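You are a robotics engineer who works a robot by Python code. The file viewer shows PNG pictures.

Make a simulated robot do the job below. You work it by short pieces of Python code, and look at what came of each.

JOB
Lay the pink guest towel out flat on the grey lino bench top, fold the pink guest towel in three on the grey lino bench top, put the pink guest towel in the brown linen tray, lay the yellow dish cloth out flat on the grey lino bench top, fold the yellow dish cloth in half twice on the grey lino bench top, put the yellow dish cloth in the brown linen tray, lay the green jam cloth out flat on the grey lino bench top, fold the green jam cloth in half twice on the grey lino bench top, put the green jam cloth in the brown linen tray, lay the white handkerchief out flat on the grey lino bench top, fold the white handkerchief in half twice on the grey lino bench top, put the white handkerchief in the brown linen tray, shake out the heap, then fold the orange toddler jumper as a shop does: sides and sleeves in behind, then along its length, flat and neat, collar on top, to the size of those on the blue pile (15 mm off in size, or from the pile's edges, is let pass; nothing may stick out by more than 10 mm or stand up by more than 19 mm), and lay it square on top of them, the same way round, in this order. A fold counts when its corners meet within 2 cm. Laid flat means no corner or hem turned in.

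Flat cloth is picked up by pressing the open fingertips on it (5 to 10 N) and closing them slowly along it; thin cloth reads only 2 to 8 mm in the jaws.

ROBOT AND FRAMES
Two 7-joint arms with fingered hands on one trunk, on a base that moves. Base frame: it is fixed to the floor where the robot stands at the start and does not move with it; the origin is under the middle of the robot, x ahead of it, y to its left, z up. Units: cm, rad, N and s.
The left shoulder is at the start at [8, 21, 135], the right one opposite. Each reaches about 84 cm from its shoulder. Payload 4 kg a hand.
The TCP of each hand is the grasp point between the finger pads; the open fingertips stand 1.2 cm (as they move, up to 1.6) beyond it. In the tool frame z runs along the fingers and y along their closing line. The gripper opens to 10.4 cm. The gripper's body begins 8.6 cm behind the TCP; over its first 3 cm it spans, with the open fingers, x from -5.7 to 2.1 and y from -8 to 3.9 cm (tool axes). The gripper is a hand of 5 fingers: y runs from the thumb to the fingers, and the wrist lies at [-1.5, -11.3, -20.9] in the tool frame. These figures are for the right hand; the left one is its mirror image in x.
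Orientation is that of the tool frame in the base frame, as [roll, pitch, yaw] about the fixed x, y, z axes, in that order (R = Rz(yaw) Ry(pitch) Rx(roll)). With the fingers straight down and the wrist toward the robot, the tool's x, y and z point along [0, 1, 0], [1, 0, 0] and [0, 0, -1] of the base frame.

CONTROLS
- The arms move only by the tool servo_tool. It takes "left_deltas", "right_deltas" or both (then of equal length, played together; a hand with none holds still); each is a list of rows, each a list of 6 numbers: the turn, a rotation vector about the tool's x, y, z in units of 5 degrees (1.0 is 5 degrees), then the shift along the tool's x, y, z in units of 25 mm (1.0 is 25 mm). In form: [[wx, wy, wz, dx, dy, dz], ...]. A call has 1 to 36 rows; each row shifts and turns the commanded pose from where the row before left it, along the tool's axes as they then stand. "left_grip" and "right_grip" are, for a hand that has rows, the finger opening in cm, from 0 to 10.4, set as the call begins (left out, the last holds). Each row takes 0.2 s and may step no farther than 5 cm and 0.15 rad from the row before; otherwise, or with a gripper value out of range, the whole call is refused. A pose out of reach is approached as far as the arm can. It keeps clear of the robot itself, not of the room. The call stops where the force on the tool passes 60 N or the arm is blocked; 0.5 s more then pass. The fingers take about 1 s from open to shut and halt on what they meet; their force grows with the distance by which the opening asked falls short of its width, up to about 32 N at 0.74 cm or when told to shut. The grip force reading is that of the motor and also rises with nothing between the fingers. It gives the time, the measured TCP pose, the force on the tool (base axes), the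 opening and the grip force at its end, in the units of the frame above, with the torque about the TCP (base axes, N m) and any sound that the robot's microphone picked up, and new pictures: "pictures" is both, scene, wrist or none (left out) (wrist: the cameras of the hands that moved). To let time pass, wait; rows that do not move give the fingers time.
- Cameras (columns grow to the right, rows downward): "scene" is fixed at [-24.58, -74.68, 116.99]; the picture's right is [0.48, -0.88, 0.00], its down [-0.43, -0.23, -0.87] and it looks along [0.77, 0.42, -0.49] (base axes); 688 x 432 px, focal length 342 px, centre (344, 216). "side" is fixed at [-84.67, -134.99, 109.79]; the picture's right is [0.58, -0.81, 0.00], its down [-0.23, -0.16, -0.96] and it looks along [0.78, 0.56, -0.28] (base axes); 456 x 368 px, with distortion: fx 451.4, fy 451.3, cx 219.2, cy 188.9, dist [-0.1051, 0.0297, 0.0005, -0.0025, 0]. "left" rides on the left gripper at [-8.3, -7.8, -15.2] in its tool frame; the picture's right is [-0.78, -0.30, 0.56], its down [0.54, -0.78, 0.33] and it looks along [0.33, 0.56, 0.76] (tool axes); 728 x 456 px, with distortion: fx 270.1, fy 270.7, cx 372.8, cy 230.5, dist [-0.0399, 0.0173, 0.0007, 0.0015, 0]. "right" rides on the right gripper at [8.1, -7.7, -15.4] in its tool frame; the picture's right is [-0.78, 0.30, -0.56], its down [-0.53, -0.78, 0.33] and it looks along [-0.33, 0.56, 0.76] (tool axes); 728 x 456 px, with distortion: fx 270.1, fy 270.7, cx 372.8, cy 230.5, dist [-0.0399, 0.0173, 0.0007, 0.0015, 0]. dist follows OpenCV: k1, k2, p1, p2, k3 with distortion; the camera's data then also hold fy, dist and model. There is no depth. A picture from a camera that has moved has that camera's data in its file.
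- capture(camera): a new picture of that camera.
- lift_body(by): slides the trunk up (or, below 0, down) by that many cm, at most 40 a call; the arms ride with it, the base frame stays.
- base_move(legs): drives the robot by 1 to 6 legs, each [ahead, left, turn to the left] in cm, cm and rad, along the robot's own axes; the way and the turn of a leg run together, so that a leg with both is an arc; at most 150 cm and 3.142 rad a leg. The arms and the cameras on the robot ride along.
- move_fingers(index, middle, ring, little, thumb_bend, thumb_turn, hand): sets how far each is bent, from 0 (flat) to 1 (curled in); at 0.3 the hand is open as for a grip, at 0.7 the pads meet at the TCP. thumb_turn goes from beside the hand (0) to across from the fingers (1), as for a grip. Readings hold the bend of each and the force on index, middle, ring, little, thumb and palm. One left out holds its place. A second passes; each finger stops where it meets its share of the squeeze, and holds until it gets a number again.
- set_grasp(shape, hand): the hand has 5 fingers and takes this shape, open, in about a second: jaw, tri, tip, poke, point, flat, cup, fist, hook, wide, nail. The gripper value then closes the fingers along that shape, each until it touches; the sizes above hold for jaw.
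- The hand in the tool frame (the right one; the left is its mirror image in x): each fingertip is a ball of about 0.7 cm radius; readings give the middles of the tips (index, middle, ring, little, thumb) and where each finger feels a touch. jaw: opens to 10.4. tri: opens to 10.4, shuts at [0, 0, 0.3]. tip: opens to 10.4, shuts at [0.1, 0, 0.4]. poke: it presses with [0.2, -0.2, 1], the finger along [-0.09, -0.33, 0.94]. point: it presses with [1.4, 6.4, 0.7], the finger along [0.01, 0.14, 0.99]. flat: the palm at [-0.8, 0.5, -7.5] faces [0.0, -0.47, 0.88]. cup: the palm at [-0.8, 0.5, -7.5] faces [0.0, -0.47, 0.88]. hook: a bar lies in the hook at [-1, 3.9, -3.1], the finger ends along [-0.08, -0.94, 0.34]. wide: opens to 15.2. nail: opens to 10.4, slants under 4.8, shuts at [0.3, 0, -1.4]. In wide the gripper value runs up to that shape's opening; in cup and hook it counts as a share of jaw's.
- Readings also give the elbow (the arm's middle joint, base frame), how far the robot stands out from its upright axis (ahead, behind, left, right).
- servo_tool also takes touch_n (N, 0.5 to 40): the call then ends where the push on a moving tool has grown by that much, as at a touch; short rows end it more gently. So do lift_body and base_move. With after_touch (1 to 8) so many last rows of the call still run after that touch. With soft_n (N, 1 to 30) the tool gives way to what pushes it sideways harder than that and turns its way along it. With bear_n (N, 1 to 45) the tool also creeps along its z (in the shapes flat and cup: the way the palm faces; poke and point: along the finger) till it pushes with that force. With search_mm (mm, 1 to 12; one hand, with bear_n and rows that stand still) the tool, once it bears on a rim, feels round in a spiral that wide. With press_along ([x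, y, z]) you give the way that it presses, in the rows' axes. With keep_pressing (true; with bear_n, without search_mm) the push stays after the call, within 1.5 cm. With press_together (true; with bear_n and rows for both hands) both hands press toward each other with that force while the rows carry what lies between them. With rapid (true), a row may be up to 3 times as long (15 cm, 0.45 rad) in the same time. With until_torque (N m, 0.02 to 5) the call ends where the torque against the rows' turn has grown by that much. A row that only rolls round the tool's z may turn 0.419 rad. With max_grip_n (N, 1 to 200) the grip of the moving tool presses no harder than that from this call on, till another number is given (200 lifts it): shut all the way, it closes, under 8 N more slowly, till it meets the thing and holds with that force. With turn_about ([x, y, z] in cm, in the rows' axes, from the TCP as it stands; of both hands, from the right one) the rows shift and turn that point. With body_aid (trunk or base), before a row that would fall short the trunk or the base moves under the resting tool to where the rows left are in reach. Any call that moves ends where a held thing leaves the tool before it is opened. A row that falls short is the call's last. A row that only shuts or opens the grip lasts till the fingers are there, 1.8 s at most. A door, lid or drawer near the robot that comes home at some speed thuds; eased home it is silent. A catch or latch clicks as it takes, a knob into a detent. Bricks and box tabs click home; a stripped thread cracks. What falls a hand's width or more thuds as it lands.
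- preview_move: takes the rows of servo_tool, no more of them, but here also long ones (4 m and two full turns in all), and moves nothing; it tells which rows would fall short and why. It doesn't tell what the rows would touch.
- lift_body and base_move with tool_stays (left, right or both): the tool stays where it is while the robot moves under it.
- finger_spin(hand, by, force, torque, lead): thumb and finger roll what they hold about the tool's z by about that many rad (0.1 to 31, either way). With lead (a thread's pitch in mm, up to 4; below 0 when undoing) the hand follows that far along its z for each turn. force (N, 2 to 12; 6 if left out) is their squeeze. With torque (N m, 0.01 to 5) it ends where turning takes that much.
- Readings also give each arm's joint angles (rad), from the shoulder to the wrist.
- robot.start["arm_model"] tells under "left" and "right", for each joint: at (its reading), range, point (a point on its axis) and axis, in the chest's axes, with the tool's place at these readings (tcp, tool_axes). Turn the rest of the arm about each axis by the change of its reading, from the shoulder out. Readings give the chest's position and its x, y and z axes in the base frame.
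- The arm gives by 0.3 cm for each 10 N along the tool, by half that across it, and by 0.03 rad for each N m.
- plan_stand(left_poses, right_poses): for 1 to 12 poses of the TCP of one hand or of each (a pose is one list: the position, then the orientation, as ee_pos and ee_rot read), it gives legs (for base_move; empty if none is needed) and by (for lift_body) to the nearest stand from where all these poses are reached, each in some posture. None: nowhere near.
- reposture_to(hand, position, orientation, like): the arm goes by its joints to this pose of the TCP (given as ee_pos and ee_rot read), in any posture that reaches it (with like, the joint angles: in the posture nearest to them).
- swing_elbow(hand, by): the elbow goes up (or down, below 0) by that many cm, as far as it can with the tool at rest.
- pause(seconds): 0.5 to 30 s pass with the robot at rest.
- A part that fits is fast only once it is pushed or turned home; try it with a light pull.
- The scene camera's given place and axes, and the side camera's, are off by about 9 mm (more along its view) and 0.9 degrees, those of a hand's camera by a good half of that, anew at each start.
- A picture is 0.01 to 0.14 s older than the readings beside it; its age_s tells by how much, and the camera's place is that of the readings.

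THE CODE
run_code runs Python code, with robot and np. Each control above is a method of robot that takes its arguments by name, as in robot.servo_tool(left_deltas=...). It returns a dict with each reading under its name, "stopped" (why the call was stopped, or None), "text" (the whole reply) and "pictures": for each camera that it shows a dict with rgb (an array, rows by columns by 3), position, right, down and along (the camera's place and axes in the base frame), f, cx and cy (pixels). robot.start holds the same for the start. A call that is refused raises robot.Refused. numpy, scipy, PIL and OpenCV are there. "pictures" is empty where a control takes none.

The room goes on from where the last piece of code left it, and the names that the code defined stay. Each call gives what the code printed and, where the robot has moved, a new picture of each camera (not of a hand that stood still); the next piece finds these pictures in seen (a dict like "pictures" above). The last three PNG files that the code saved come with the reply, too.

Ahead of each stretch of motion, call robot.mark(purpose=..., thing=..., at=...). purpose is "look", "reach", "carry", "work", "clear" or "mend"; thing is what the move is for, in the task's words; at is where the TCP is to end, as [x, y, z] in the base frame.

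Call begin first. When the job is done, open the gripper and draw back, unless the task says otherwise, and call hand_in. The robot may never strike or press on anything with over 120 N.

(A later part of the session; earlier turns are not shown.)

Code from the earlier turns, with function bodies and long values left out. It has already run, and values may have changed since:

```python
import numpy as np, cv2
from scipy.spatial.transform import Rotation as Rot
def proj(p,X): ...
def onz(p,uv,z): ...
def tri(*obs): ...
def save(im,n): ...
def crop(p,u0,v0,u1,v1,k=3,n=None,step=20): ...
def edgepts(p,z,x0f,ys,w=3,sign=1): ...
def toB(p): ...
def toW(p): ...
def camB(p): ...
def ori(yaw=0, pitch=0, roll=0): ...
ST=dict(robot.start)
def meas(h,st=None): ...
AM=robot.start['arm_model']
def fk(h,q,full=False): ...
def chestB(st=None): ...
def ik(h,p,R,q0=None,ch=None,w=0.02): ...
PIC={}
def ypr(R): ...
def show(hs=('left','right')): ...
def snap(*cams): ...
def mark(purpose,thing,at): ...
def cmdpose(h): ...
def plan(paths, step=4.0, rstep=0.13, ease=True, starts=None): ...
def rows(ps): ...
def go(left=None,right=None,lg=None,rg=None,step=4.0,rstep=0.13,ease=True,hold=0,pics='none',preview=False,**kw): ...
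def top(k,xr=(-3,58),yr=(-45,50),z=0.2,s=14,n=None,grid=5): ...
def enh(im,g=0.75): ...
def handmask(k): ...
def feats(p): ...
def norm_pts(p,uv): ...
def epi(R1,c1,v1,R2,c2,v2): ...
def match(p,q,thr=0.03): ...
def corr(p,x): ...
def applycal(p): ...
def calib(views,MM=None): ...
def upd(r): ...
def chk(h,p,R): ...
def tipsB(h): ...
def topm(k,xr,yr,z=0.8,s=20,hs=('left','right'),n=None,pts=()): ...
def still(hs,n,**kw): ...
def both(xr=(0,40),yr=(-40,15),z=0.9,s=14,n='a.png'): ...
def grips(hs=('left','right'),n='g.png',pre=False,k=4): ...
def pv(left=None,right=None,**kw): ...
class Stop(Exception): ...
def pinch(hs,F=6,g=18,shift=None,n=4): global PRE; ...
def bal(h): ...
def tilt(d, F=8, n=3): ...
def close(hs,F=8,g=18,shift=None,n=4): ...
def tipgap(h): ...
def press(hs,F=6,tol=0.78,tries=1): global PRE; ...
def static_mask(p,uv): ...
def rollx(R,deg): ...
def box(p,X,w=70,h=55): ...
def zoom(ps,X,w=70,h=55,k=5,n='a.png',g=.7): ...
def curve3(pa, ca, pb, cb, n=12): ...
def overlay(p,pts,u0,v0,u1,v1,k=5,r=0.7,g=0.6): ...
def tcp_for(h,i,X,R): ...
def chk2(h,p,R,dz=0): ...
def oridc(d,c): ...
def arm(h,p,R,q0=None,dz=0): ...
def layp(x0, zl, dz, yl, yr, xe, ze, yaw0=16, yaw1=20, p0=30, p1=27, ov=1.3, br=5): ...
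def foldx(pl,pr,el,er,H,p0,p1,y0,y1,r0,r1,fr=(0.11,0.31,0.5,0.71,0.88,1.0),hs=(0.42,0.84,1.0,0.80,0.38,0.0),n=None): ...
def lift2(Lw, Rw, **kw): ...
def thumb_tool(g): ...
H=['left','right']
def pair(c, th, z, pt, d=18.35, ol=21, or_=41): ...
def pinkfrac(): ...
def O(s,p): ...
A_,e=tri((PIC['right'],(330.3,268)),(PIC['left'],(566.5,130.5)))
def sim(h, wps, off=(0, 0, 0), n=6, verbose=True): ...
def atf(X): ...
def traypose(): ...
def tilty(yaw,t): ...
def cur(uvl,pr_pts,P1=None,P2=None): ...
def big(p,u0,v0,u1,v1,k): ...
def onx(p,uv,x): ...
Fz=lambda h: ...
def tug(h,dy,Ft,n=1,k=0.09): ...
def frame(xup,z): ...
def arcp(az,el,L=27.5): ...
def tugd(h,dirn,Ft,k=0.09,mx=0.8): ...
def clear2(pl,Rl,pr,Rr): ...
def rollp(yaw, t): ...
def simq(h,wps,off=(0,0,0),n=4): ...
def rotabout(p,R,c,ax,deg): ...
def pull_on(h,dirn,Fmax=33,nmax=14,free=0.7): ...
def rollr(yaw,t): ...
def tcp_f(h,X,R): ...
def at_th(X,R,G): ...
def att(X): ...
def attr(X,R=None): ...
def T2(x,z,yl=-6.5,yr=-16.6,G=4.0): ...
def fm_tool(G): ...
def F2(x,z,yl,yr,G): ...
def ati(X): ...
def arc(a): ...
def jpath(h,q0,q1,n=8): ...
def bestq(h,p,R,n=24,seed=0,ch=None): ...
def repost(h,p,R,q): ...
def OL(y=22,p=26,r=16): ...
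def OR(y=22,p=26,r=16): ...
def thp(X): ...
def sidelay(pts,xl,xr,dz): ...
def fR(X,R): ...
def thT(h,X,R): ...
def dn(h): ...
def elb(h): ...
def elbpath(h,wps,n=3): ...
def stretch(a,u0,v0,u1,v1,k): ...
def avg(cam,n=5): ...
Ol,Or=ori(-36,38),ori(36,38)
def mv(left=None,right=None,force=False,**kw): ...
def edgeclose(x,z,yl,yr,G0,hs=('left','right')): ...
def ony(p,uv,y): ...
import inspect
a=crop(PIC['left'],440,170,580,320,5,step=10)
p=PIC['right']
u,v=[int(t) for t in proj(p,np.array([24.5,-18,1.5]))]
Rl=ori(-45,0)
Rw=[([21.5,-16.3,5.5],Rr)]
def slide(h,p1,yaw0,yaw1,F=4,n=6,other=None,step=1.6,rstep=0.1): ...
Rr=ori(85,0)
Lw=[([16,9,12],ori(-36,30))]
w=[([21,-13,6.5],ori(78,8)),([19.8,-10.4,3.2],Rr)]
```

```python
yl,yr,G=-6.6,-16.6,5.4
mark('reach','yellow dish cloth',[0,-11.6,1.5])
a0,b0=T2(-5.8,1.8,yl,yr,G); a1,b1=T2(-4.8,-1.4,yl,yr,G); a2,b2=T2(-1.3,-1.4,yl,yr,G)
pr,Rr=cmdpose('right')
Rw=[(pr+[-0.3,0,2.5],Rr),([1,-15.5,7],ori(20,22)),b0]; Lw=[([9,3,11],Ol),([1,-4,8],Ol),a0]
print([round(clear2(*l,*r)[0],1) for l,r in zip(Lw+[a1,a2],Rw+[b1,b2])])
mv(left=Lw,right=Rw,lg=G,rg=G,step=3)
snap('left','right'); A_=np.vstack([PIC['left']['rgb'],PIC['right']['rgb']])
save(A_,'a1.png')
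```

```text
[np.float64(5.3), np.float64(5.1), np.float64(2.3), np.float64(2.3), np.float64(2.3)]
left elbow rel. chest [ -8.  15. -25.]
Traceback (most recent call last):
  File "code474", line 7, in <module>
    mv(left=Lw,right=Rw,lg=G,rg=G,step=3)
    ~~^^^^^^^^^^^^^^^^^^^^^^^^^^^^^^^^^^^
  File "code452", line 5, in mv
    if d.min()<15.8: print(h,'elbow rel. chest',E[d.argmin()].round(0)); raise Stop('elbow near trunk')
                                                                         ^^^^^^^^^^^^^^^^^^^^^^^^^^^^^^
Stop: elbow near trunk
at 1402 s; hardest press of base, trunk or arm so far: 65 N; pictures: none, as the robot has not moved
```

```python
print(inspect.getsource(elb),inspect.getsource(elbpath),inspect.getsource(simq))
print(elb('left'),elb('right'),ST['left_joints'] if 'left_joints' in ST else [k for k in ST if 'joint' in k])
print(elbpath('left',Lw+[a1,a2]).round(0)); print(elbpath('right',Rw+[b1,b2]).round(0))
```

```text
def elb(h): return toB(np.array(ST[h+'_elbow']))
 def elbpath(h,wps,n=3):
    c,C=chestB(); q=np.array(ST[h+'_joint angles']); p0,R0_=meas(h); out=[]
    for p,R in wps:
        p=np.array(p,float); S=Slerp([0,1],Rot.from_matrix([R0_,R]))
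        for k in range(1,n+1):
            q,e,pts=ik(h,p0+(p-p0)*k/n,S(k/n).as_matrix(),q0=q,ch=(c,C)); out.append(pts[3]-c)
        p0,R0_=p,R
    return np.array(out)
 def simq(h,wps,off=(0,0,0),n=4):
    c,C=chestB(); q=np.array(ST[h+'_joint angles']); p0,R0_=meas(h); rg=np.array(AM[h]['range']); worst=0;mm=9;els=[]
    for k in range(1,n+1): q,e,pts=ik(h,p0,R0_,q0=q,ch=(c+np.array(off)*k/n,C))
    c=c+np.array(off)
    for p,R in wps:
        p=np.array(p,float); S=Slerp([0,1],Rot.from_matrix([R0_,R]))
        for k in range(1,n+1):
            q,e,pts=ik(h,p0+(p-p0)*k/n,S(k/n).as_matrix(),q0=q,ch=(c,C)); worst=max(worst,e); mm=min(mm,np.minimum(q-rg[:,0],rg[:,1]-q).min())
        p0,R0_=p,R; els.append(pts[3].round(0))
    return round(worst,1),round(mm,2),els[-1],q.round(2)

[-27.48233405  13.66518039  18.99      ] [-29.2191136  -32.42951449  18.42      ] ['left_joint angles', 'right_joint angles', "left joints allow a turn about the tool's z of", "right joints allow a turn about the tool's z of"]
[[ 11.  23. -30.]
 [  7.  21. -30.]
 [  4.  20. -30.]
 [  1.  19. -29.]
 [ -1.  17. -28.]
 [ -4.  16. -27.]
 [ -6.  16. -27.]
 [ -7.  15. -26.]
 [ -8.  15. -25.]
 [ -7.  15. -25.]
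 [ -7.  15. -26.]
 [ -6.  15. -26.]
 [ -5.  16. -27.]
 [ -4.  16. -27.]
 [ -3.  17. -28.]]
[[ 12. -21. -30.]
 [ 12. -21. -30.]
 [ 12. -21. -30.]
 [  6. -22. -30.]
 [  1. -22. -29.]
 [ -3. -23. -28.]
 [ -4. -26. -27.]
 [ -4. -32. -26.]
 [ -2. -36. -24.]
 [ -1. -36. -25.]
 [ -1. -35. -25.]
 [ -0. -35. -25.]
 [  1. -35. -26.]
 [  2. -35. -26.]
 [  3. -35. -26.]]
at 1402 s; hardest press of base, trunk or arm so far: 65 N; pictures: none, as the robot has not moved
```

```python
mv(left=Lw[:2],right=Rw[:2],lg=G,rg=G,step=3)
print((elb('left')-chestB()[0]).round(1))
upd(robot.swing_elbow(hand='left',by=-2.0)); print((elb('left')-chestB()[0]).round(1))
mv(left=[a0,a1,a2],right=[b0,b1,b2],step=2)
print((elb('left')-chestB()[0]).round(1))
snap('left','right'); save(np.vstack([PIC['left']['rgb'],PIC['right']['rgb']]),'a1.png'); show(H)
```

```text
[ -4.2  16.3 -27.3]
[ -4.2  16.3 -27.3]
left elbow rel. chest [ -8.  15. -25.]
Traceback (most recent call last):
  File "code476", line 4, in <module>
    mv(left=[a0,a1,a2],right=[b0,b1,b2],step=2)
    ~~^^^^^^^^^^^^^^^^^^^^^^^^^^^^^^^^^^^^^^^^^
  File "code452", line 5, in mv
    if d.min()<15.8: print(h,'elbow rel. chest',E[d.argmin()].round(0)); raise Stop('elbow near trunk')
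                                                                         ^^^^^^^^^^^^^^^^^^^^^^^^^^^^^^
Stop: elbow near trunk
at 1405 s; hardest press of base, trunk or arm so far: 65 N; pictures: scene, right, left, side
```

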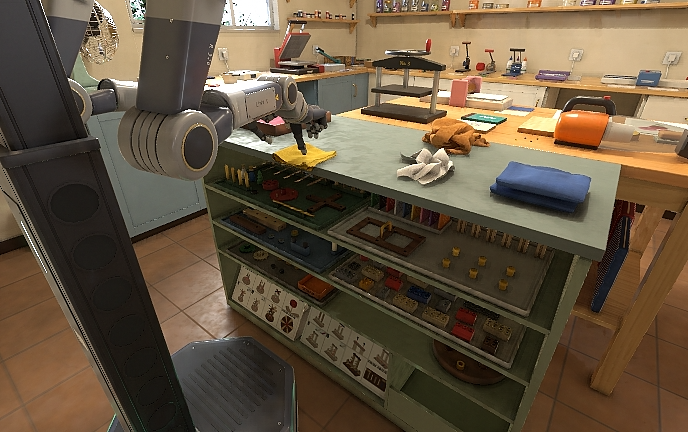

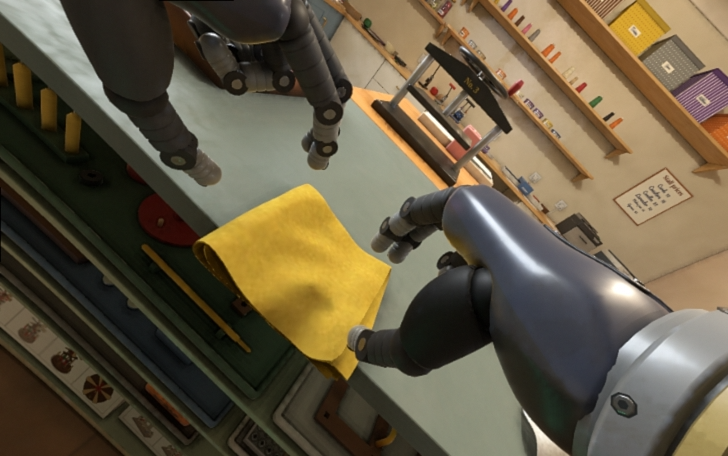

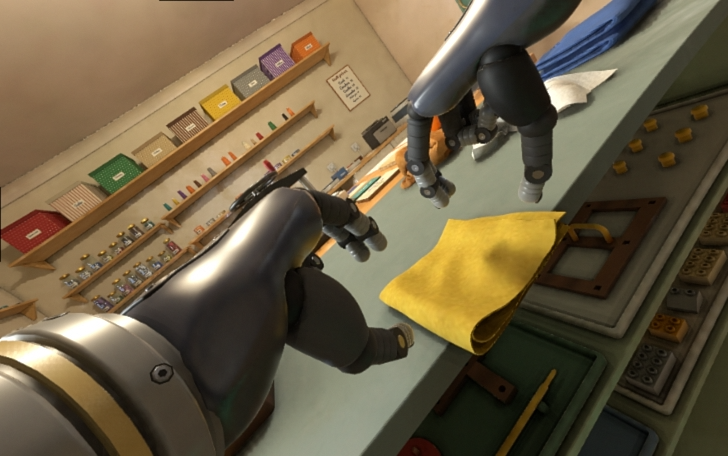

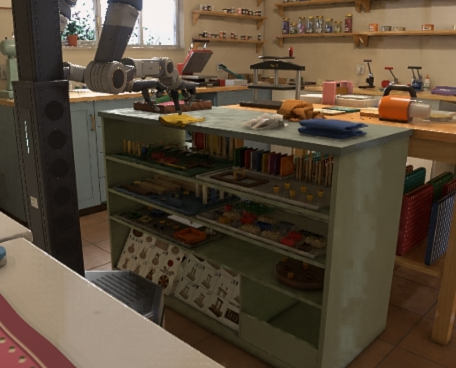

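```python
print(simq('left',[a0,a1,a2],(0,12,0))[:3],simq('right',[b0,b1,b2],(0,12,0))[:3])
r=upd(robot.base_move(legs=[[0,12,0]],tool_stays='both')); print(r['stopped'],chestB()[0].round(1))
print((elb('left')-chestB()[0]).round(1),(elb('right')-chestB()[0]).round(1)); show(H)
mv(left=[a0,a1,a2],right=[b0,b1,b2],step=2)
snap('left','right'); save(np.vstack([PIC['left']['rgb'],PIC['right']['rgb']]),'a1.png'); show(H)
```

```text
(0.0, np.float64(0.7), array([-42.,  17.,  20.])) (0.0, np.float64(0.67), array([-43., -21.,  20.]))
None [-41.2   1.   48.3]
[ -3.1  17.4 -27.8] [ -4.1 -23.5 -27.2]
left p [ 0.89 -4.17  7.87] ypr [-35.8  37.8   0.2] F [-0.   0.1  0.5] gap 5.26 gf 0.0 ff [0.0, 0.0, 0.1, 0.1, 0.1, 0.0] elb [-44.  18.  21.]
right p [  1.17 -15.84   6.79] ypr [20.1 21.3 -0.5] F [ 0.1 -1.   0.2] gap 5.35 gf 0.1 ff [0.0, 0.0, 0.0, 0.0, 0.0, 0.0] elb [-45. -22.  21.]
left elbow rel. chest [ -5.  14. -27.]
Traceback (most recent call last):
  File "code477", line 4, in <module>
    mv(left=[a0,a1,a2],right=[b0,b1,b2],step=2)
    ~~^^^^^^^^^^^^^^^^^^^^^^^^^^^^^^^^^^^^^^^^^
  File "code452", line 5, in mv
    if d.min()<15.8: print(h,'elbow rel. chest',E[d.argmin()].round(0)); raise Stop('elbow near trunk')
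                                                                         ^^^^^^^^^^^^^^^^^^^^^^^^^^^^^^
Stop: elbow near trunk
at 1408 s; hardest press of base, trunk or arm so far: 65 N; pictures: scene, side
```

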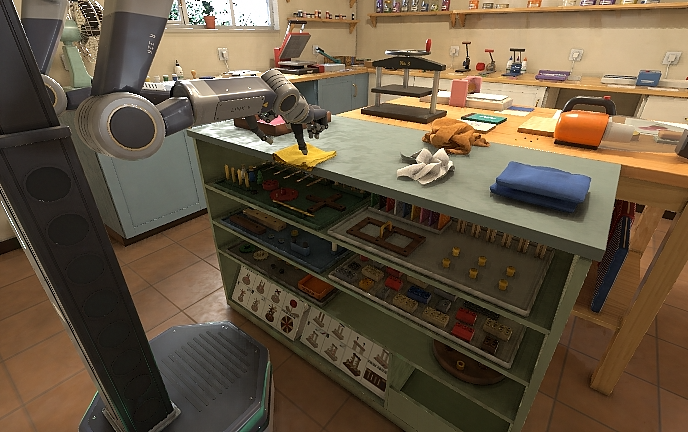

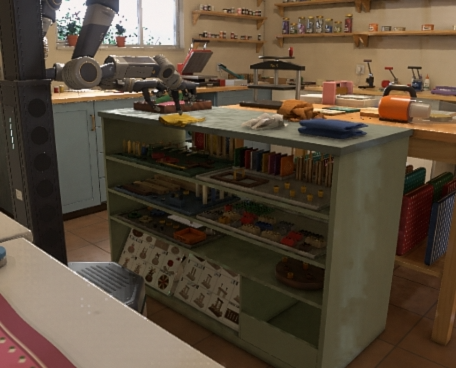

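```python
def elbcircle(h):
    c,C=chestB(); p,R=meas(h); s=1 if h=='right' else -1
    S=c+np.array([8,-21*s,0]); W=p+R@np.array([-1.5*s,-11.3,-20.9]); E=elb(h); ax=(W-S)/np.linalg.norm(W-S)
    return [(d,(S+Rot.from_rotvec(ax*np.radians(d)).apply(E-S)-c).round(1).tolist()) for d in range(-40,41,10)]
for r in elbcircle('left'): print(r)
print(ST['left_joint angles'])
```

```text
(-40, [-2.4, 2.7, -21.6])
(-30, [-3.5, 6.1, -23.6])
(-20, [-4.0, 9.8, -25.3])
(-10, [-3.8, 13.6, -26.7])
(0, [-3.1, 17.4, -27.8])
(10, [-1.7, 21.2, -28.6])
(20, [0.2, 24.8, -28.9])
(30, [2.7, 28.1, -28.8])
(40, [5.5, 31.0, -28.4])
[0.438, -0.354, -0.735, 1.66, 1.016, -0.325, -1.326]
at 1408 s; hardest press of base, trunk or arm so far: 65 N; pictures: none, as the robot has not moved
```

```python
upd(robot.swing_elbow(hand='left',by=-2.0)); print((elb('left')-chestB()[0]).round(1))
mv(left=[a0,a1,a2],right=[b0,b1,b2],step=2)
snap('left','right'); save(np.vstack([PIC['left']['rgb'],PIC['right']['rgb']]),'a1.png'); show(H)
```

```text
[ -2.6  20.2 -28.6]
left p [ 0.65 -8.11  0.89] ypr [-35.8  37.8   0.1] F [ 0.1 -0.5  0.8] gap 5.26 gf 0.1 ff [0.0, 0.0, 0.0, 0.1, 0.0, 0.0] elb [-38.  25.  19.]
right p [  0.65 -15.2    1.16] ypr [36.3 37.9  0.1] F [-0.6 -0.7  0.1] gap 5.35 gf 0.2 ff [0.0, 0.0, 0.0, 0.0, 0.0, 0.0] elb [-44. -24.  20.]
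at 1411 s; hardest press of base, trunk or arm so far: 65 N; pictures: scene, right, left, side, a1.png
```

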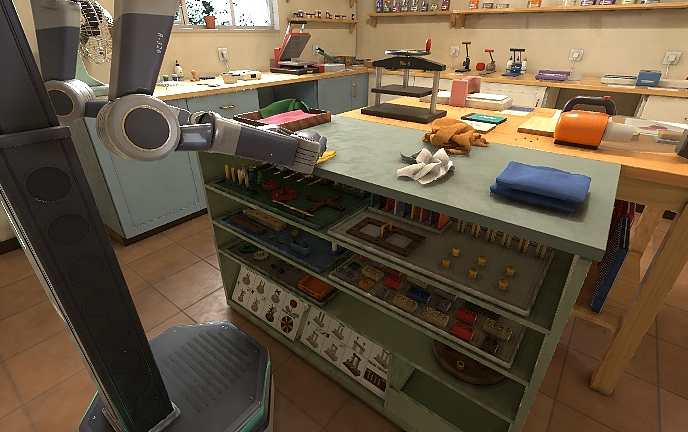

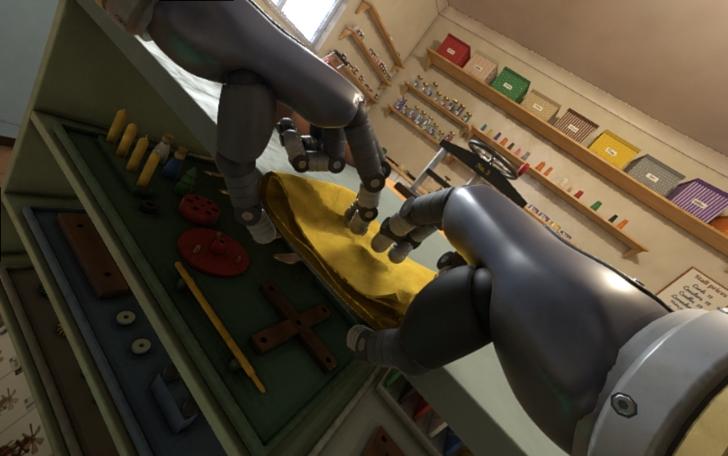

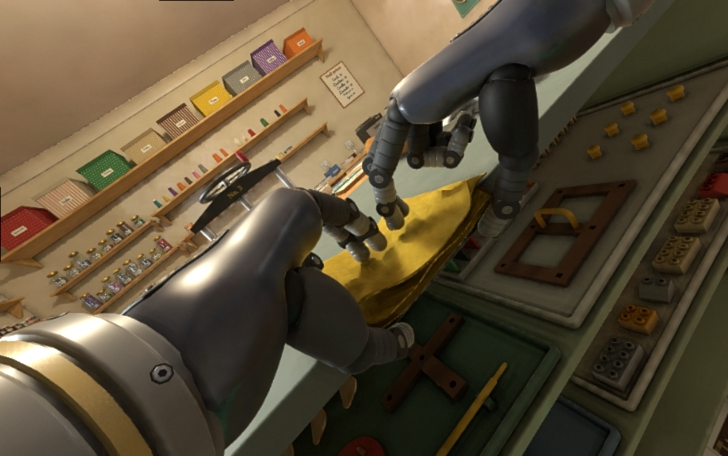

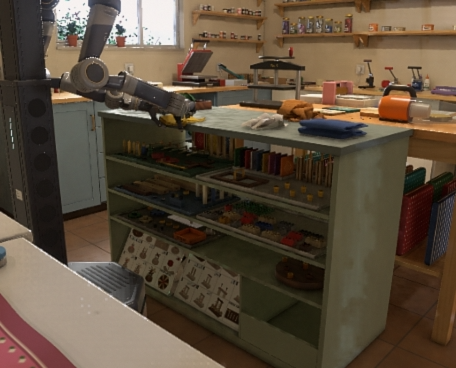

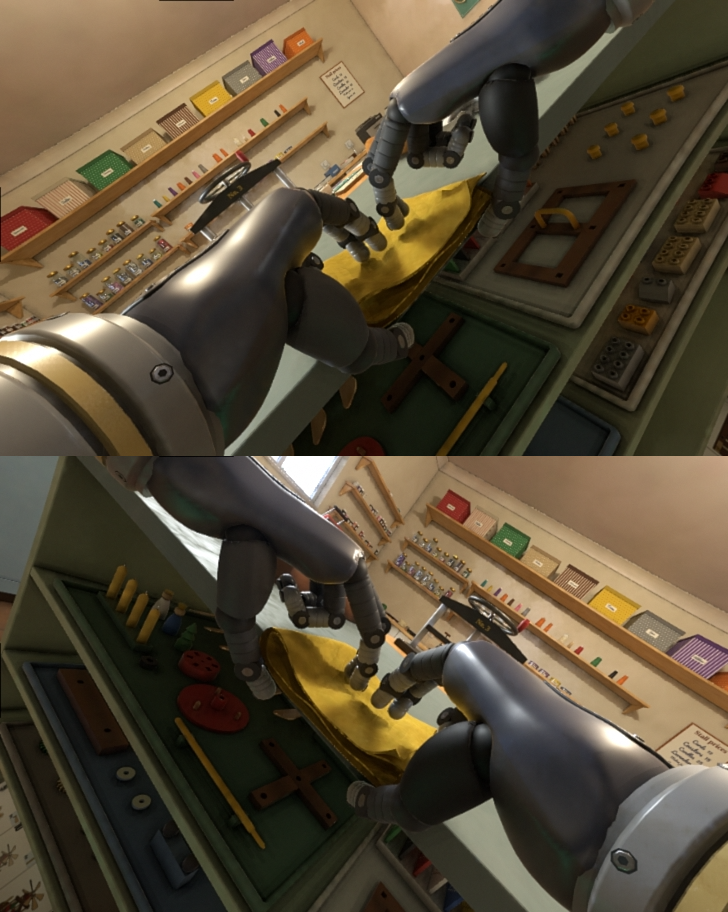

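```python
mark('reach','yellow dish cloth',[0,-11.6,2.5])
a,b=T2(-1.2,1.0,yl,yr,G); a3,b3=T2(-0.7,2.0,yl,yr,G)
mv(left=[a,a3],right=[b,b3],step=1.0)
def closeat(Xl,Xr,Rl,Rr,g=10):
    kw={}
    if Xl is not None: kw.update(left=[(np.array(Xl,float)-Rl@np.array([0,-0.9,0.3]),Rl)],lg=0)
    if Xr is not None: kw.update(right=[(np.array(Xr,float)-Rr@np.array([0,-0.9,0.3]),Rr)],rg=0)
    return mv(**kw,step=0.6,max_grip_n=g,hold=6,ease=False)
closeat([-0.6,yl,2.2],[-0.6,yr,2.2],Ol,Or)
print(tipgap('left'),tipgap('right')); show(H)
snap('left','right'); save(np.vstack([PIC['left']['rgb'],PIC['right']['rgb']]),'a1.png')
```

```text
[1.75, 1.75] [1.78, 1.79]
left p [-0.09 -6.7   3.06] ypr [-36.2  38.3  -0.1] F [ 0.7 -0.1  0.3] gap 0.0 gf 9.9 ff [0.0, 0.0, 0.1, 0.1, 0.0, 0.0] elb [-39.  26.  19.]
right p [ -0.22 -16.45   3.  ] ypr [35.8 38.1  0.1] F [-0.   0.7  1.4] gap 0.0 gf 10.5 ff [0.1, 0.0, 0.0, 0.0, 0.0, 0.1] elb [-45. -25.  21.]
at 1416 s; hardest press of base, trunk or arm so far: 65 N; pictures: scene, right, left, side, a1.png
```

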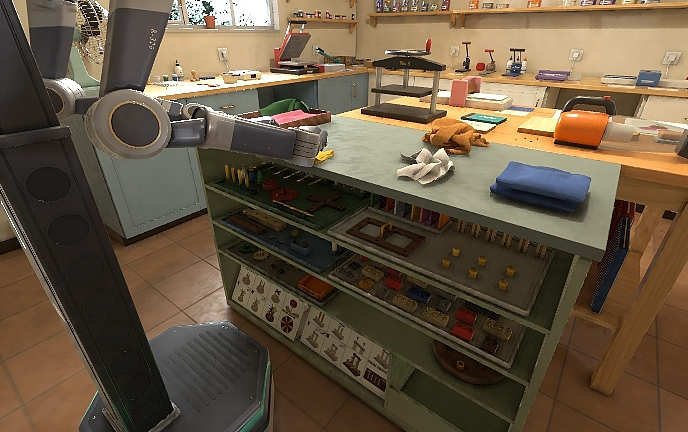

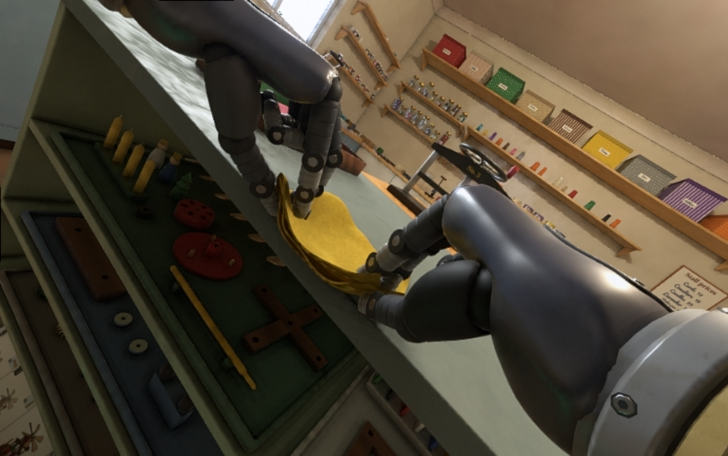

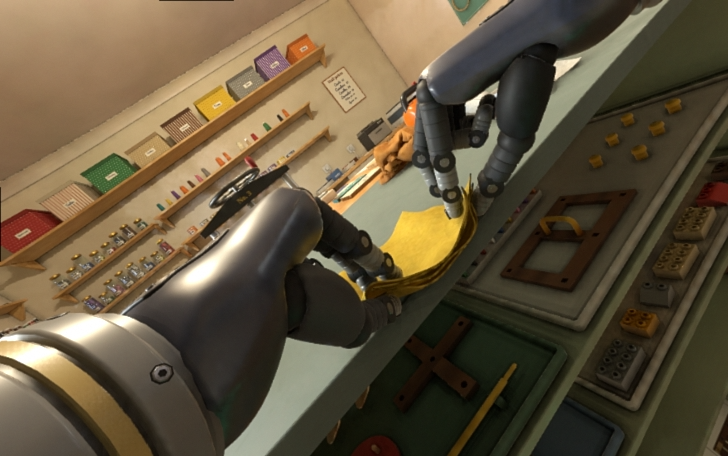

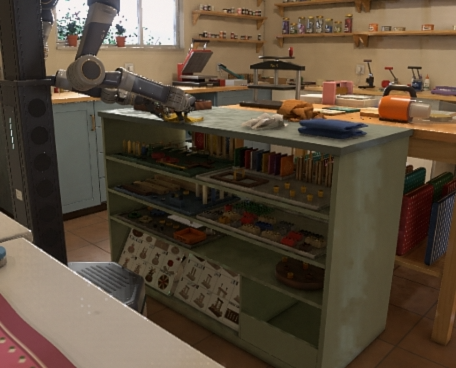

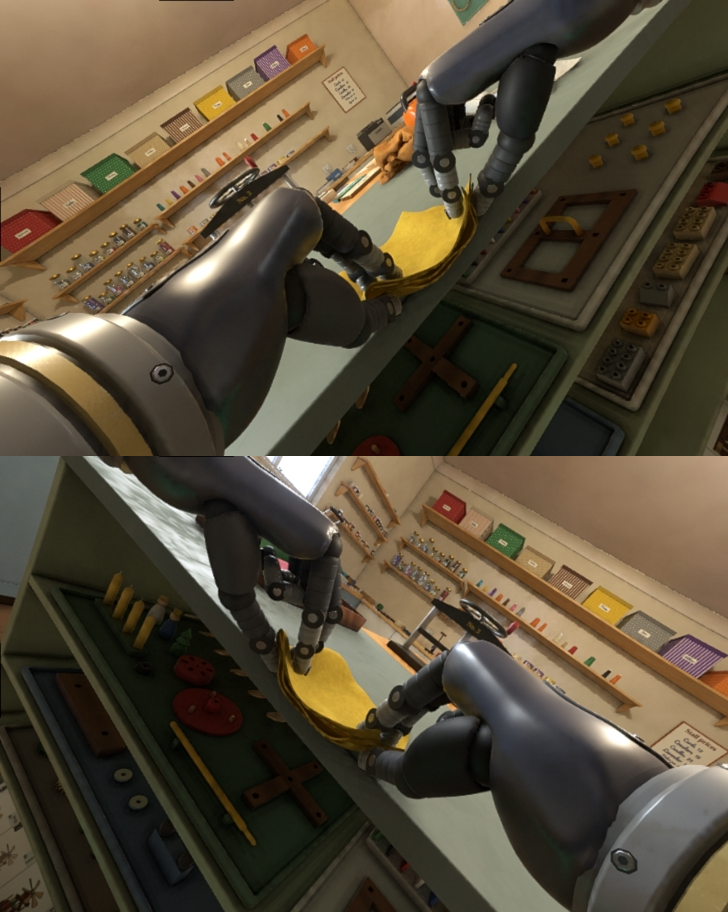

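```python
Cl,Cr=ori(-27,36,-8),ori(27,36,8)
print(clear2([0,-6.6,3],Cl,[0,-16.5,3],Cr),clear2([0,-6.6,3],ori(-24,18,-14),[0,-16.5,3],ori(24,18,14)))
mark('carry','yellow dish cloth',[21,20.5,5.6])
mv(left=[([2,-6.6,8],Ol),([7,-5.6,16],Cl),([12,-0.6,21],Cl)],right=[([2,-16.5,8],Or),([7,-15.5,16],Cr),([12,-10.5,21],Cr)],step=3)
r=upd(robot.base_move(legs=[[9,20,0]])); print(r['stopped'],chestB()[0].round(1)); show(H)
snap('left','right'); save(np.vstack([PIC['left']['rgb'],PIC['right']['rgb']]),'a1.png')
both((5,50),(0,45),z=2.6,s=16,n='b1.png')
```

```text
(np.float64(6.035046641179526), 1, 1) (np.float64(5.535886833337729), 1, 1)
None [-32.2  20.5  48.2]
left p [20.79 18.91 21.06] ypr [-26.7  36.1  -7.7] F [-1.  -0.8  0.3] gap 0.0 gf 10.0 ff [0.0, 0.0, 0.0, 0.0, 0.1, 0.0] elb [-25.  30.  20.]
right p [20.69  9.17 21.02] ypr [27.5 36.1  7.6] F [-0.8 -0.5  0.1] gap 0.0 gf 10.1 ff [0.0, 0.1, 0.0, 0.0, 0.0, 0.0] elb [-23.   2.  18.]
at 1421 s; hardest press of base, trunk or arm so far: 65 N; pictures: scene, right, left, side, a1.png, b1.png
```

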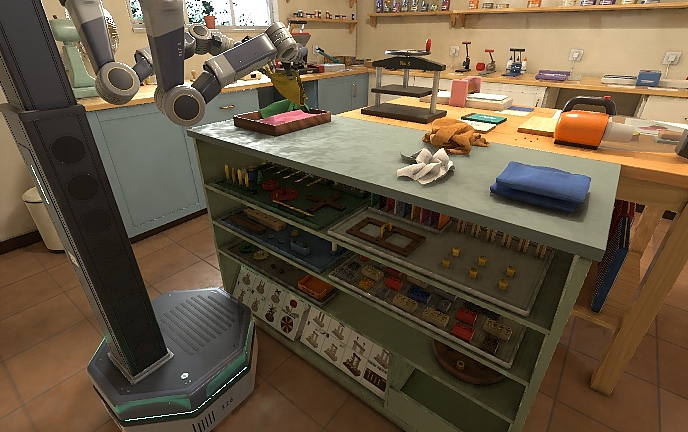

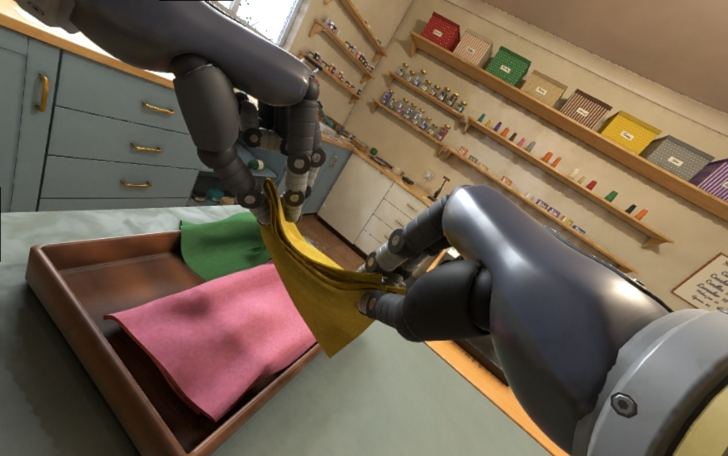

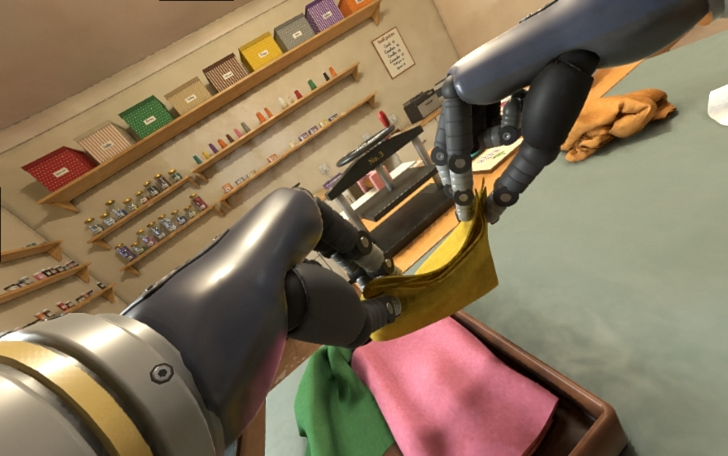

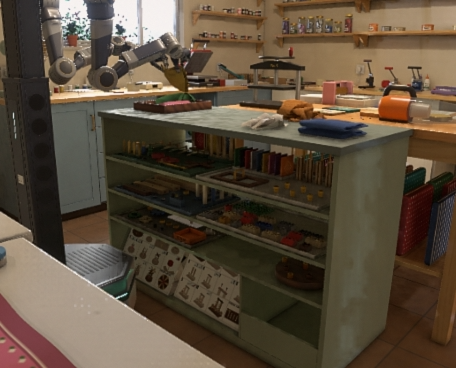

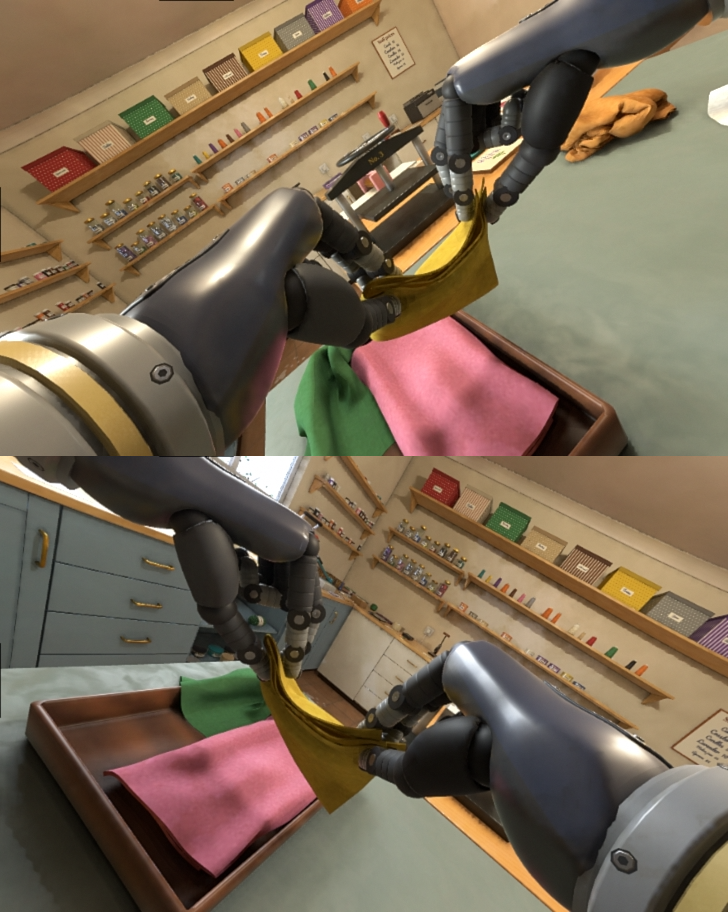

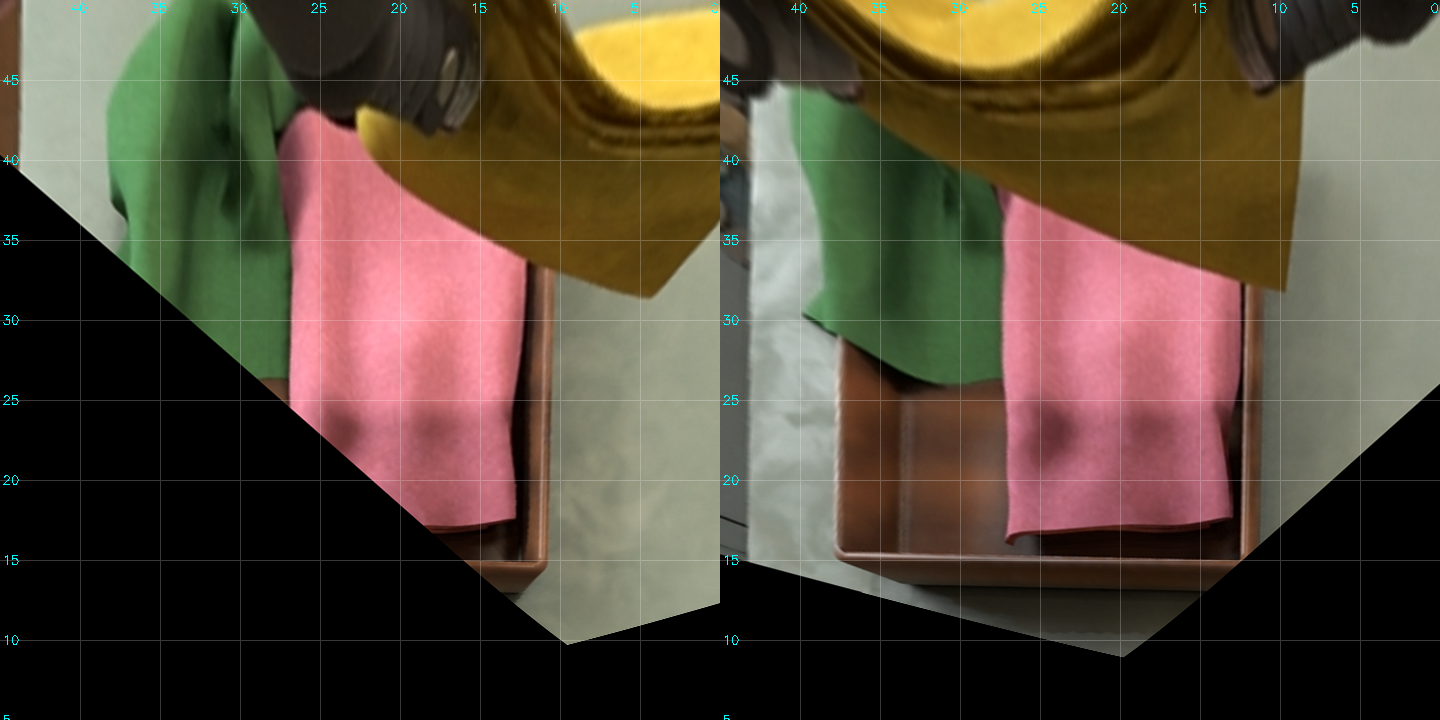

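```python
L_,R_=PIC['left'],PIC['right']
X,e=tri((L_,(497,284)),(R_,(331,358))); print(X.round(1),e,(X-meas('right')[0]).round(1))
for z in (9.5,10.5,11.5): print(onz(L_,(375,339),z).round(1))
print(tri((L_,(482,179)),(R_,(404,288))))
```

```text
[23.9  8.9 10.3] [0.01, 0.01] [  3.2  -0.2 -10.7]
[32.2 21.9  9.5]
[30.8 21.8 10.5]
[29.5 21.8 11.5]
(array([20.5543065 ,  7.64549833, 21.98511179]), [0.02, 0.02])
at 1421 s; hardest press of base, trunk or arm so far: 65 N; pictures: none, as the robot has not moved
```

```python
yl,yr=24.8,15.0
P=[(28.5,15.5,36,8),(28.3,13.0,36,8),(25.6,11.0,36,8),(22.8,8.4,31,11),(20.6,5.9,24,14)]
Lw=[([x,yl,z],ori(-25,p,-r)) for x,z,p,r in P]; Rw=[([x,yr,z],ori(25,p,r)) for x,z,p,r in P]
mv(left=Lw,right=Rw,step=2.0,hold=1); show(H)
snap('left','right'); save(np.vstack([PIC['left']['rgb'],PIC['right']['rgb']]),'a1.png')
print(tipsB('left').round(1)[[0,1,4]],tipsB('right').round(1)[[0,1,4]])
```

```text
left elbow rel. chest [ 10.   6. -26.]
Traceback (most recent call last):
  File "code483", line 4, in <module>
    mv(left=Lw,right=Rw,step=2.0,hold=1); show(H)
    ~~^^^^^^^^^^^^^^^^^^^^^^^^^^^^^^^^^^
  File "code452", line 5, in mv
    if d.min()<15.8: print(h,'elbow rel. chest',E[d.argmin()].round(0)); raise Stop('elbow near trunk')
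                                                                         ^^^^^^^^^^^^^^^^^^^^^^^^^^^^^^
Stop: elbow near trunk
at 1421 s; hardest press of base, trunk or arm so far: 65 N; pictures: none, as the robot has not moved
```

```python
print(elbcircle('left'))
upd(robot.swing_elbow(hand='left',by=-3.0)); print((elb('left')-chestB()[0]).round(1))
mv(left=Lw,right=Rw,step=2.0,hold=1); show(H)
snap('left','right'); save(np.vstack([PIC['left']['rgb'],PIC['right']['rgb']]),'a1.png')
print(tipsB('left').round(1)[[0,1,4]],tipsB('right').round(1)[[0,1,4]])
```

```text
[(-40, [9.8, -3.5, -17.3]), (-30, [8.6, -0.9, -20.5]), (-20, [7.9, 2.2, -23.4]), (-10, [7.5, 5.8, -25.9]), (0, [7.6, 9.7, -27.8]), (10, [8.1, 13.8, -29.2]), (20, [9.1, 18.0, -29.9]), (30, [10.4, 22.1, -29.9]), (40, [12.1, 26.1, -29.3])]
[  8.   11.5 -28.6]
left elbow rel. chest [ 11.   5. -25.]
Traceback (most recent call last):
  File "code484", line 3, in <module>
    mv(left=Lw,right=Rw,step=2.0,hold=1); show(H)
    ~~^^^^^^^^^^^^^^^^^^^^^^^^^^^^^^^^^^
  File "code452", line 5, in mv
    if d.min()<15.8: print(h,'elbow rel. chest',E[d.argmin()].round(0)); raise Stop('elbow near trunk')
                                                                         ^^^^^^^^^^^^^^^^^^^^^^^^^^^^^^
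Stop: elbow near trunk
at 1422 s; hardest press of base, trunk or arm so far: 65 N; pictures: scene, side
```

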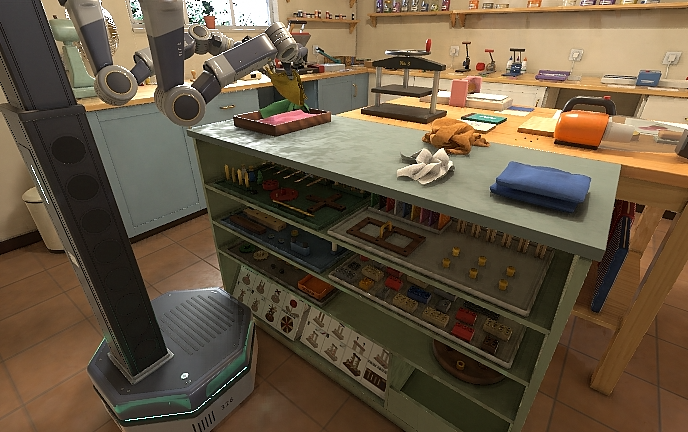

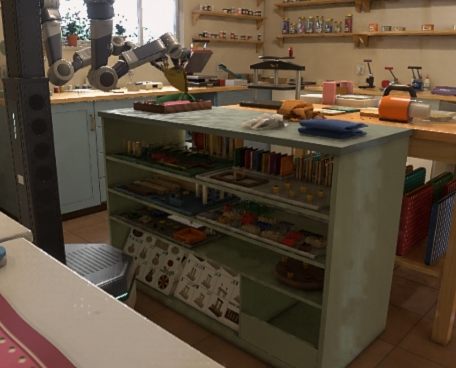

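```python
print(ST['left_joint angles'],ST['right_joint angles']); print(np.array(AM['left']['range']).round(2).tolist())
print(elbpath('left',Lw).round(0).tolist())
print(simq('left',Lw))
for t in bestq('left',*meas('left'),n=16)[:8]: print(t[0],t[1],t[2]-chestB()[0].round(0))
```

```text
[1.791, -0.339, -1.902, 1.794, 0.431, -0.824, -0.648] [-0.628, 0.147, 0.848, 1.84, 0.85, -1.052, -0.82]
[[-1.87, 1.87], [-1.15, 2.16], [-2.57, 2.57], [0.03, 2.57], [-2.86, 2.86], [-2.01, 2.01], [-3.0, 3.0]]
[[10.0, 7.0, -26.0], [11.0, 4.0, -24.0], [11.0, 5.0, -25.0], [11.0, 5.0, -26.0], [10.0, 6.0, -26.0], [10.0, 6.0, -26.0], [10.0, 7.0, -26.0], [10.0, 7.0, -27.0], [10.0, 8.0, -27.0], [10.0, 8.0, -27.0], [10.0, 9.0, -27.0], [9.0, 9.0, -28.0], [9.0, 9.0, -28.0], [9.0, 9.0, -28.0], [9.0, 9.0, -28.0]]
(4.1, np.float64(0.0), array([-23.,  30.,  20.]), array([ 1.87, -0.4 , -1.57,  1.47,  0.64, -0.94, -1.08]))
0.77 [-0.55  0.15  0.25  1.8   0.39 -0.73 -0.31] [ 10.  20. -30.]
0.77 [-0.97  0.19  0.74  1.8   0.41 -0.76 -0.42] [  9.  17. -30.]
0.77 [ 0.07  0.16 -0.43  1.8   0.37 -0.69 -0.17] [ 11.  23. -30.]
0.77 [-0.62  0.16  0.33  1.8   0.4  -0.73 -0.33] [  9.  19. -30.]
0.77 [-0.67  0.16  0.39  1.8   0.4  -0.74 -0.34] [  9.  19. -30.]
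0.77 [-0.71  0.16  0.43  1.8   0.4  -0.74 -0.35] [  9.  19. -30.]
0.77 [-0.87  0.18  0.61  1.8   0.41 -0.75 -0.39] [  9.  18. -30.]
0.77 [-0.66  0.16  0.38  1.8   0.4  -0.74 -0.34] [  9.  19. -30.]
at 1422 s; hardest press of base, trunk or arm so far: 65 N; pictures: none, as the robot has not moved
```

```python
print(pv(Lw,Rw,step=2.0))
p,R=meas('left'); q0=np.array(ST['left_joint angles'])
for q1 in (1.4,1.2,1.0,0.7,0.4,0.0,-0.5):
    q,e,pts=ik('left',p,R,q0=np.array([q1,-0.05,-q1-0.2,1.8,0.4,-0.75,-0.35]),ch=chestB())
    print(q.round(2),round(e,2),(pts[3]-chestB()[0]).round(0))
```

```text
PREVIEW: left hand would fall short: row 2, 3, 4, 5, 6 (row 2: joint 1 at its end (1 is at the shoulder); short by 0.3 cm and 0.0 rad; another posture of the arm reaches the last pose; with body_aid the robot looks for a place from which the rows are in reach)
False
[ 1.73 -0.45 -1.75  1.8   0.43 -0.88 -0.78] 0.0 [  8.   8. -27.]
[ 0.65  0.31 -1.16  1.8   0.28 -0.63  0.13] 0.0 [ 13.  28. -29.]
[ 0.6   0.27 -1.07  1.8   0.3  -0.64  0.06] 0.0 [ 13.  27. -29.]
[ 0.45  0.22 -0.89  1.8   0.33 -0.66 -0.03] 0.0 [ 12.  25. -30.]
[ 0.24  0.18 -0.63  1.8   0.36 -0.68 -0.12] 0.0 [ 11.  23. -30.]
[-0.1   0.15 -0.25  1.8   0.38 -0.7  -0.21] 0.0 [ 11.  21. -30.]
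[-0.55  0.15  0.26  1.8   0.39 -0.73 -0.31] 0.0 [ 10.  19. -30.]
at 1422 s; hardest press of base, trunk or arm so far: 65 N; pictures: scene, side
```

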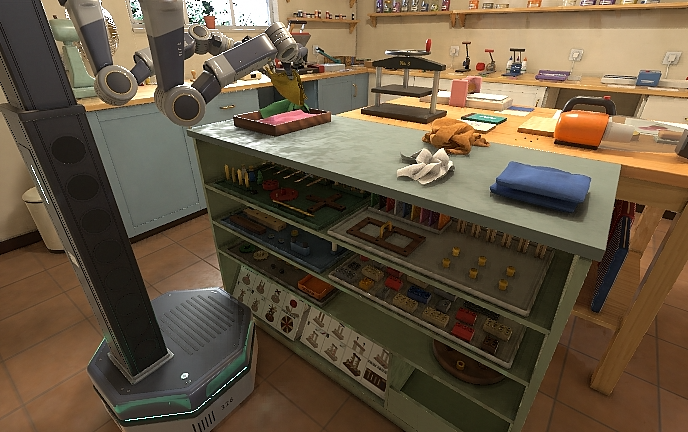

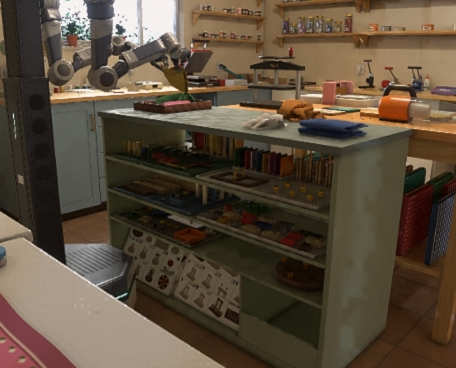

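```python
c,C=chestB(); res=[]
for q1 in np.arange(-1.6,1.7,0.2):
  for q2 in (0.2,0.5,0.9):
    q,e,pts=ik('left',p,R,q0=np.array([q1,q2,-q1-0.4,1.8,0.3,-0.7,0.0]),ch=(c,C))
    if e>0.05 or q[1]<0: continue
    D=np.array([c+C@fk('left',q0+(q-q0)*t)[0]-p for t in np.linspace(0,1,11)]); k=np.linalg.norm(D,axis=1).argmax()
    res.append((round(float(np.linalg.norm(D[k])),1),D[k].round(1).tolist(),q.round(2).tolist(),(pts[3]-c).round(0).tolist()))
for r in sorted(res)[:6]: print(r)
print(simq('left',Lw,(5,0,0)),simq('left',Lw,(5,0,4)),simq('left',Lw,(5,5,0)),simq('left',Lw,(5,-5,0)))
```

```text
(8.9, [-4.3, 1.9, -7.6], [0.64, 0.3, -1.14, 1.8, 0.29, -0.63, 0.11], [13.0, 27.0, -29.0])
(8.9, [-4.3, 1.9, -7.6], [0.65, 0.3, -1.15, 1.8, 0.29, -0.63, 0.12], [13.0, 27.0, -29.0])
(8.9, [-4.3, 1.9, -7.6], [0.68, 0.33, -1.2, 1.8, 0.27, -0.62, 0.16], [14.0, 28.0, -29.0])
(8.9, [-4.2, 2.0, -7.6], [0.71, 0.35, -1.25, 1.8, 0.26, -0.62, 0.2], [14.0, 29.0, -29.0])
(9.0, [-4.4, 1.8, -7.6], [0.58, 0.27, -1.05, 1.8, 0.31, -0.64, 0.05], [13.0, 26.0, -29.0])
(9.0, [-4.2, 2.0, -7.7], [0.73, 0.38, -1.29, 1.8, 0.24, -0.61, 0.25], [14.0, 30.0, -28.0])
(0.2, np.float64(0.0), array([-22.,  29.,  21.]), array([ 1.53, -0.42, -1.21,  1.61,  0.67, -0.99, -1.12])) (0.0, np.float64(0.0), array([-22.,  30.,  24.]), array([ 1.52, -0.37, -1.2 ,  1.47,  0.78, -0.9 , -1.23])) (0.0, np.float64(0.05), array([-23.,  39.,  19.]), array([ 1.32, -0.28, -1.34,  1.58,  0.63, -0.74, -0.82])) (1.7, np.float64(0.0), array([-21.,  27.,  20.]), array([ 1.57, -0.29, -1.21,  1.61,  0.78, -1.06, -1.11]))
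at 1422 s; hardest press of base, trunk or arm so far: 65 N; pictures: none, as the robot has not moved
```

```python
print(simq('left',Lw,(4,9,0)),simq('right',Rw,(4,9,0)))
r=upd(robot.base_move(legs=[[4,9,0]],tool_stays='both')); print(r['stopped'],chestB()[0].round(1),ST['left_joint angles'])
print(elbpath('left',Lw)[[1,5,14]].round(0).tolist(),elbpath('right',Rw)[[1,5,14]].round(0).tolist())
mv(left=Lw,right=Rw,step=2.0,hold=1,force=True); show(H)
snap('left','right'); save(np.vstack([PIC['left']['rgb'],PIC['right']['rgb']]),'a1.png')
print(tipsB('left').round(1)[[0,1,4]],tipsB('right').round(1)[[0,1,4]])
```

```text
(0.0, np.float64(0.05), array([-23.,  40.,  20.]), array([ 1.47, -0.36, -1.53,  1.5 ,  0.52, -0.68, -0.79])) (0.0, np.float64(0.75), array([-22.,   9.,  18.]), array([-0.63, -0.01,  0.89,  1.56,  1.01, -0.98, -0.99]))
None [-28.5  29.6  48.3] [1.457, -0.419, -1.84, 1.768, 0.068, -0.649, -0.377]
[[8.0, 10.0, -28.0], [9.0, 8.0, -27.0], [5.0, 11.0, -28.0]] [[11.0, -17.0, -30.0], [12.0, -17.0, -30.0], [6.0, -20.0, -30.0]]
left p [20.54 24.72  5.68] ypr [-25.2  23.8 -13.6] F [ 0.7 -0.5  0.5] gap 0.0 gf 9.9 ff [0.1, 0.0, 0.1, 0.0, 0.0, 0.1] elb [-23.  40.  20.]
right p [20.71 14.89  5.88] ypr [25. 24. 14.] F [ 0.1  1.4 -0.1] gap 0.0 gf 9.9 ff [0.0, 0.0, 0.0, 0.0, 0.1, 0.0] elb [-23.   9.  18.]
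[[20.3 23.6  5.6]
 [21.3 25.1  5.3]
 [19.5 25.2  4.7]] [[20.7 16.1  5.8]
 [21.8 14.5  5.5]
 [19.9 14.5  5.1]]
at 1428 s; hardest press of base, trunk or arm so far: 65 N; pictures: scene, right, left, side, a1.png
```

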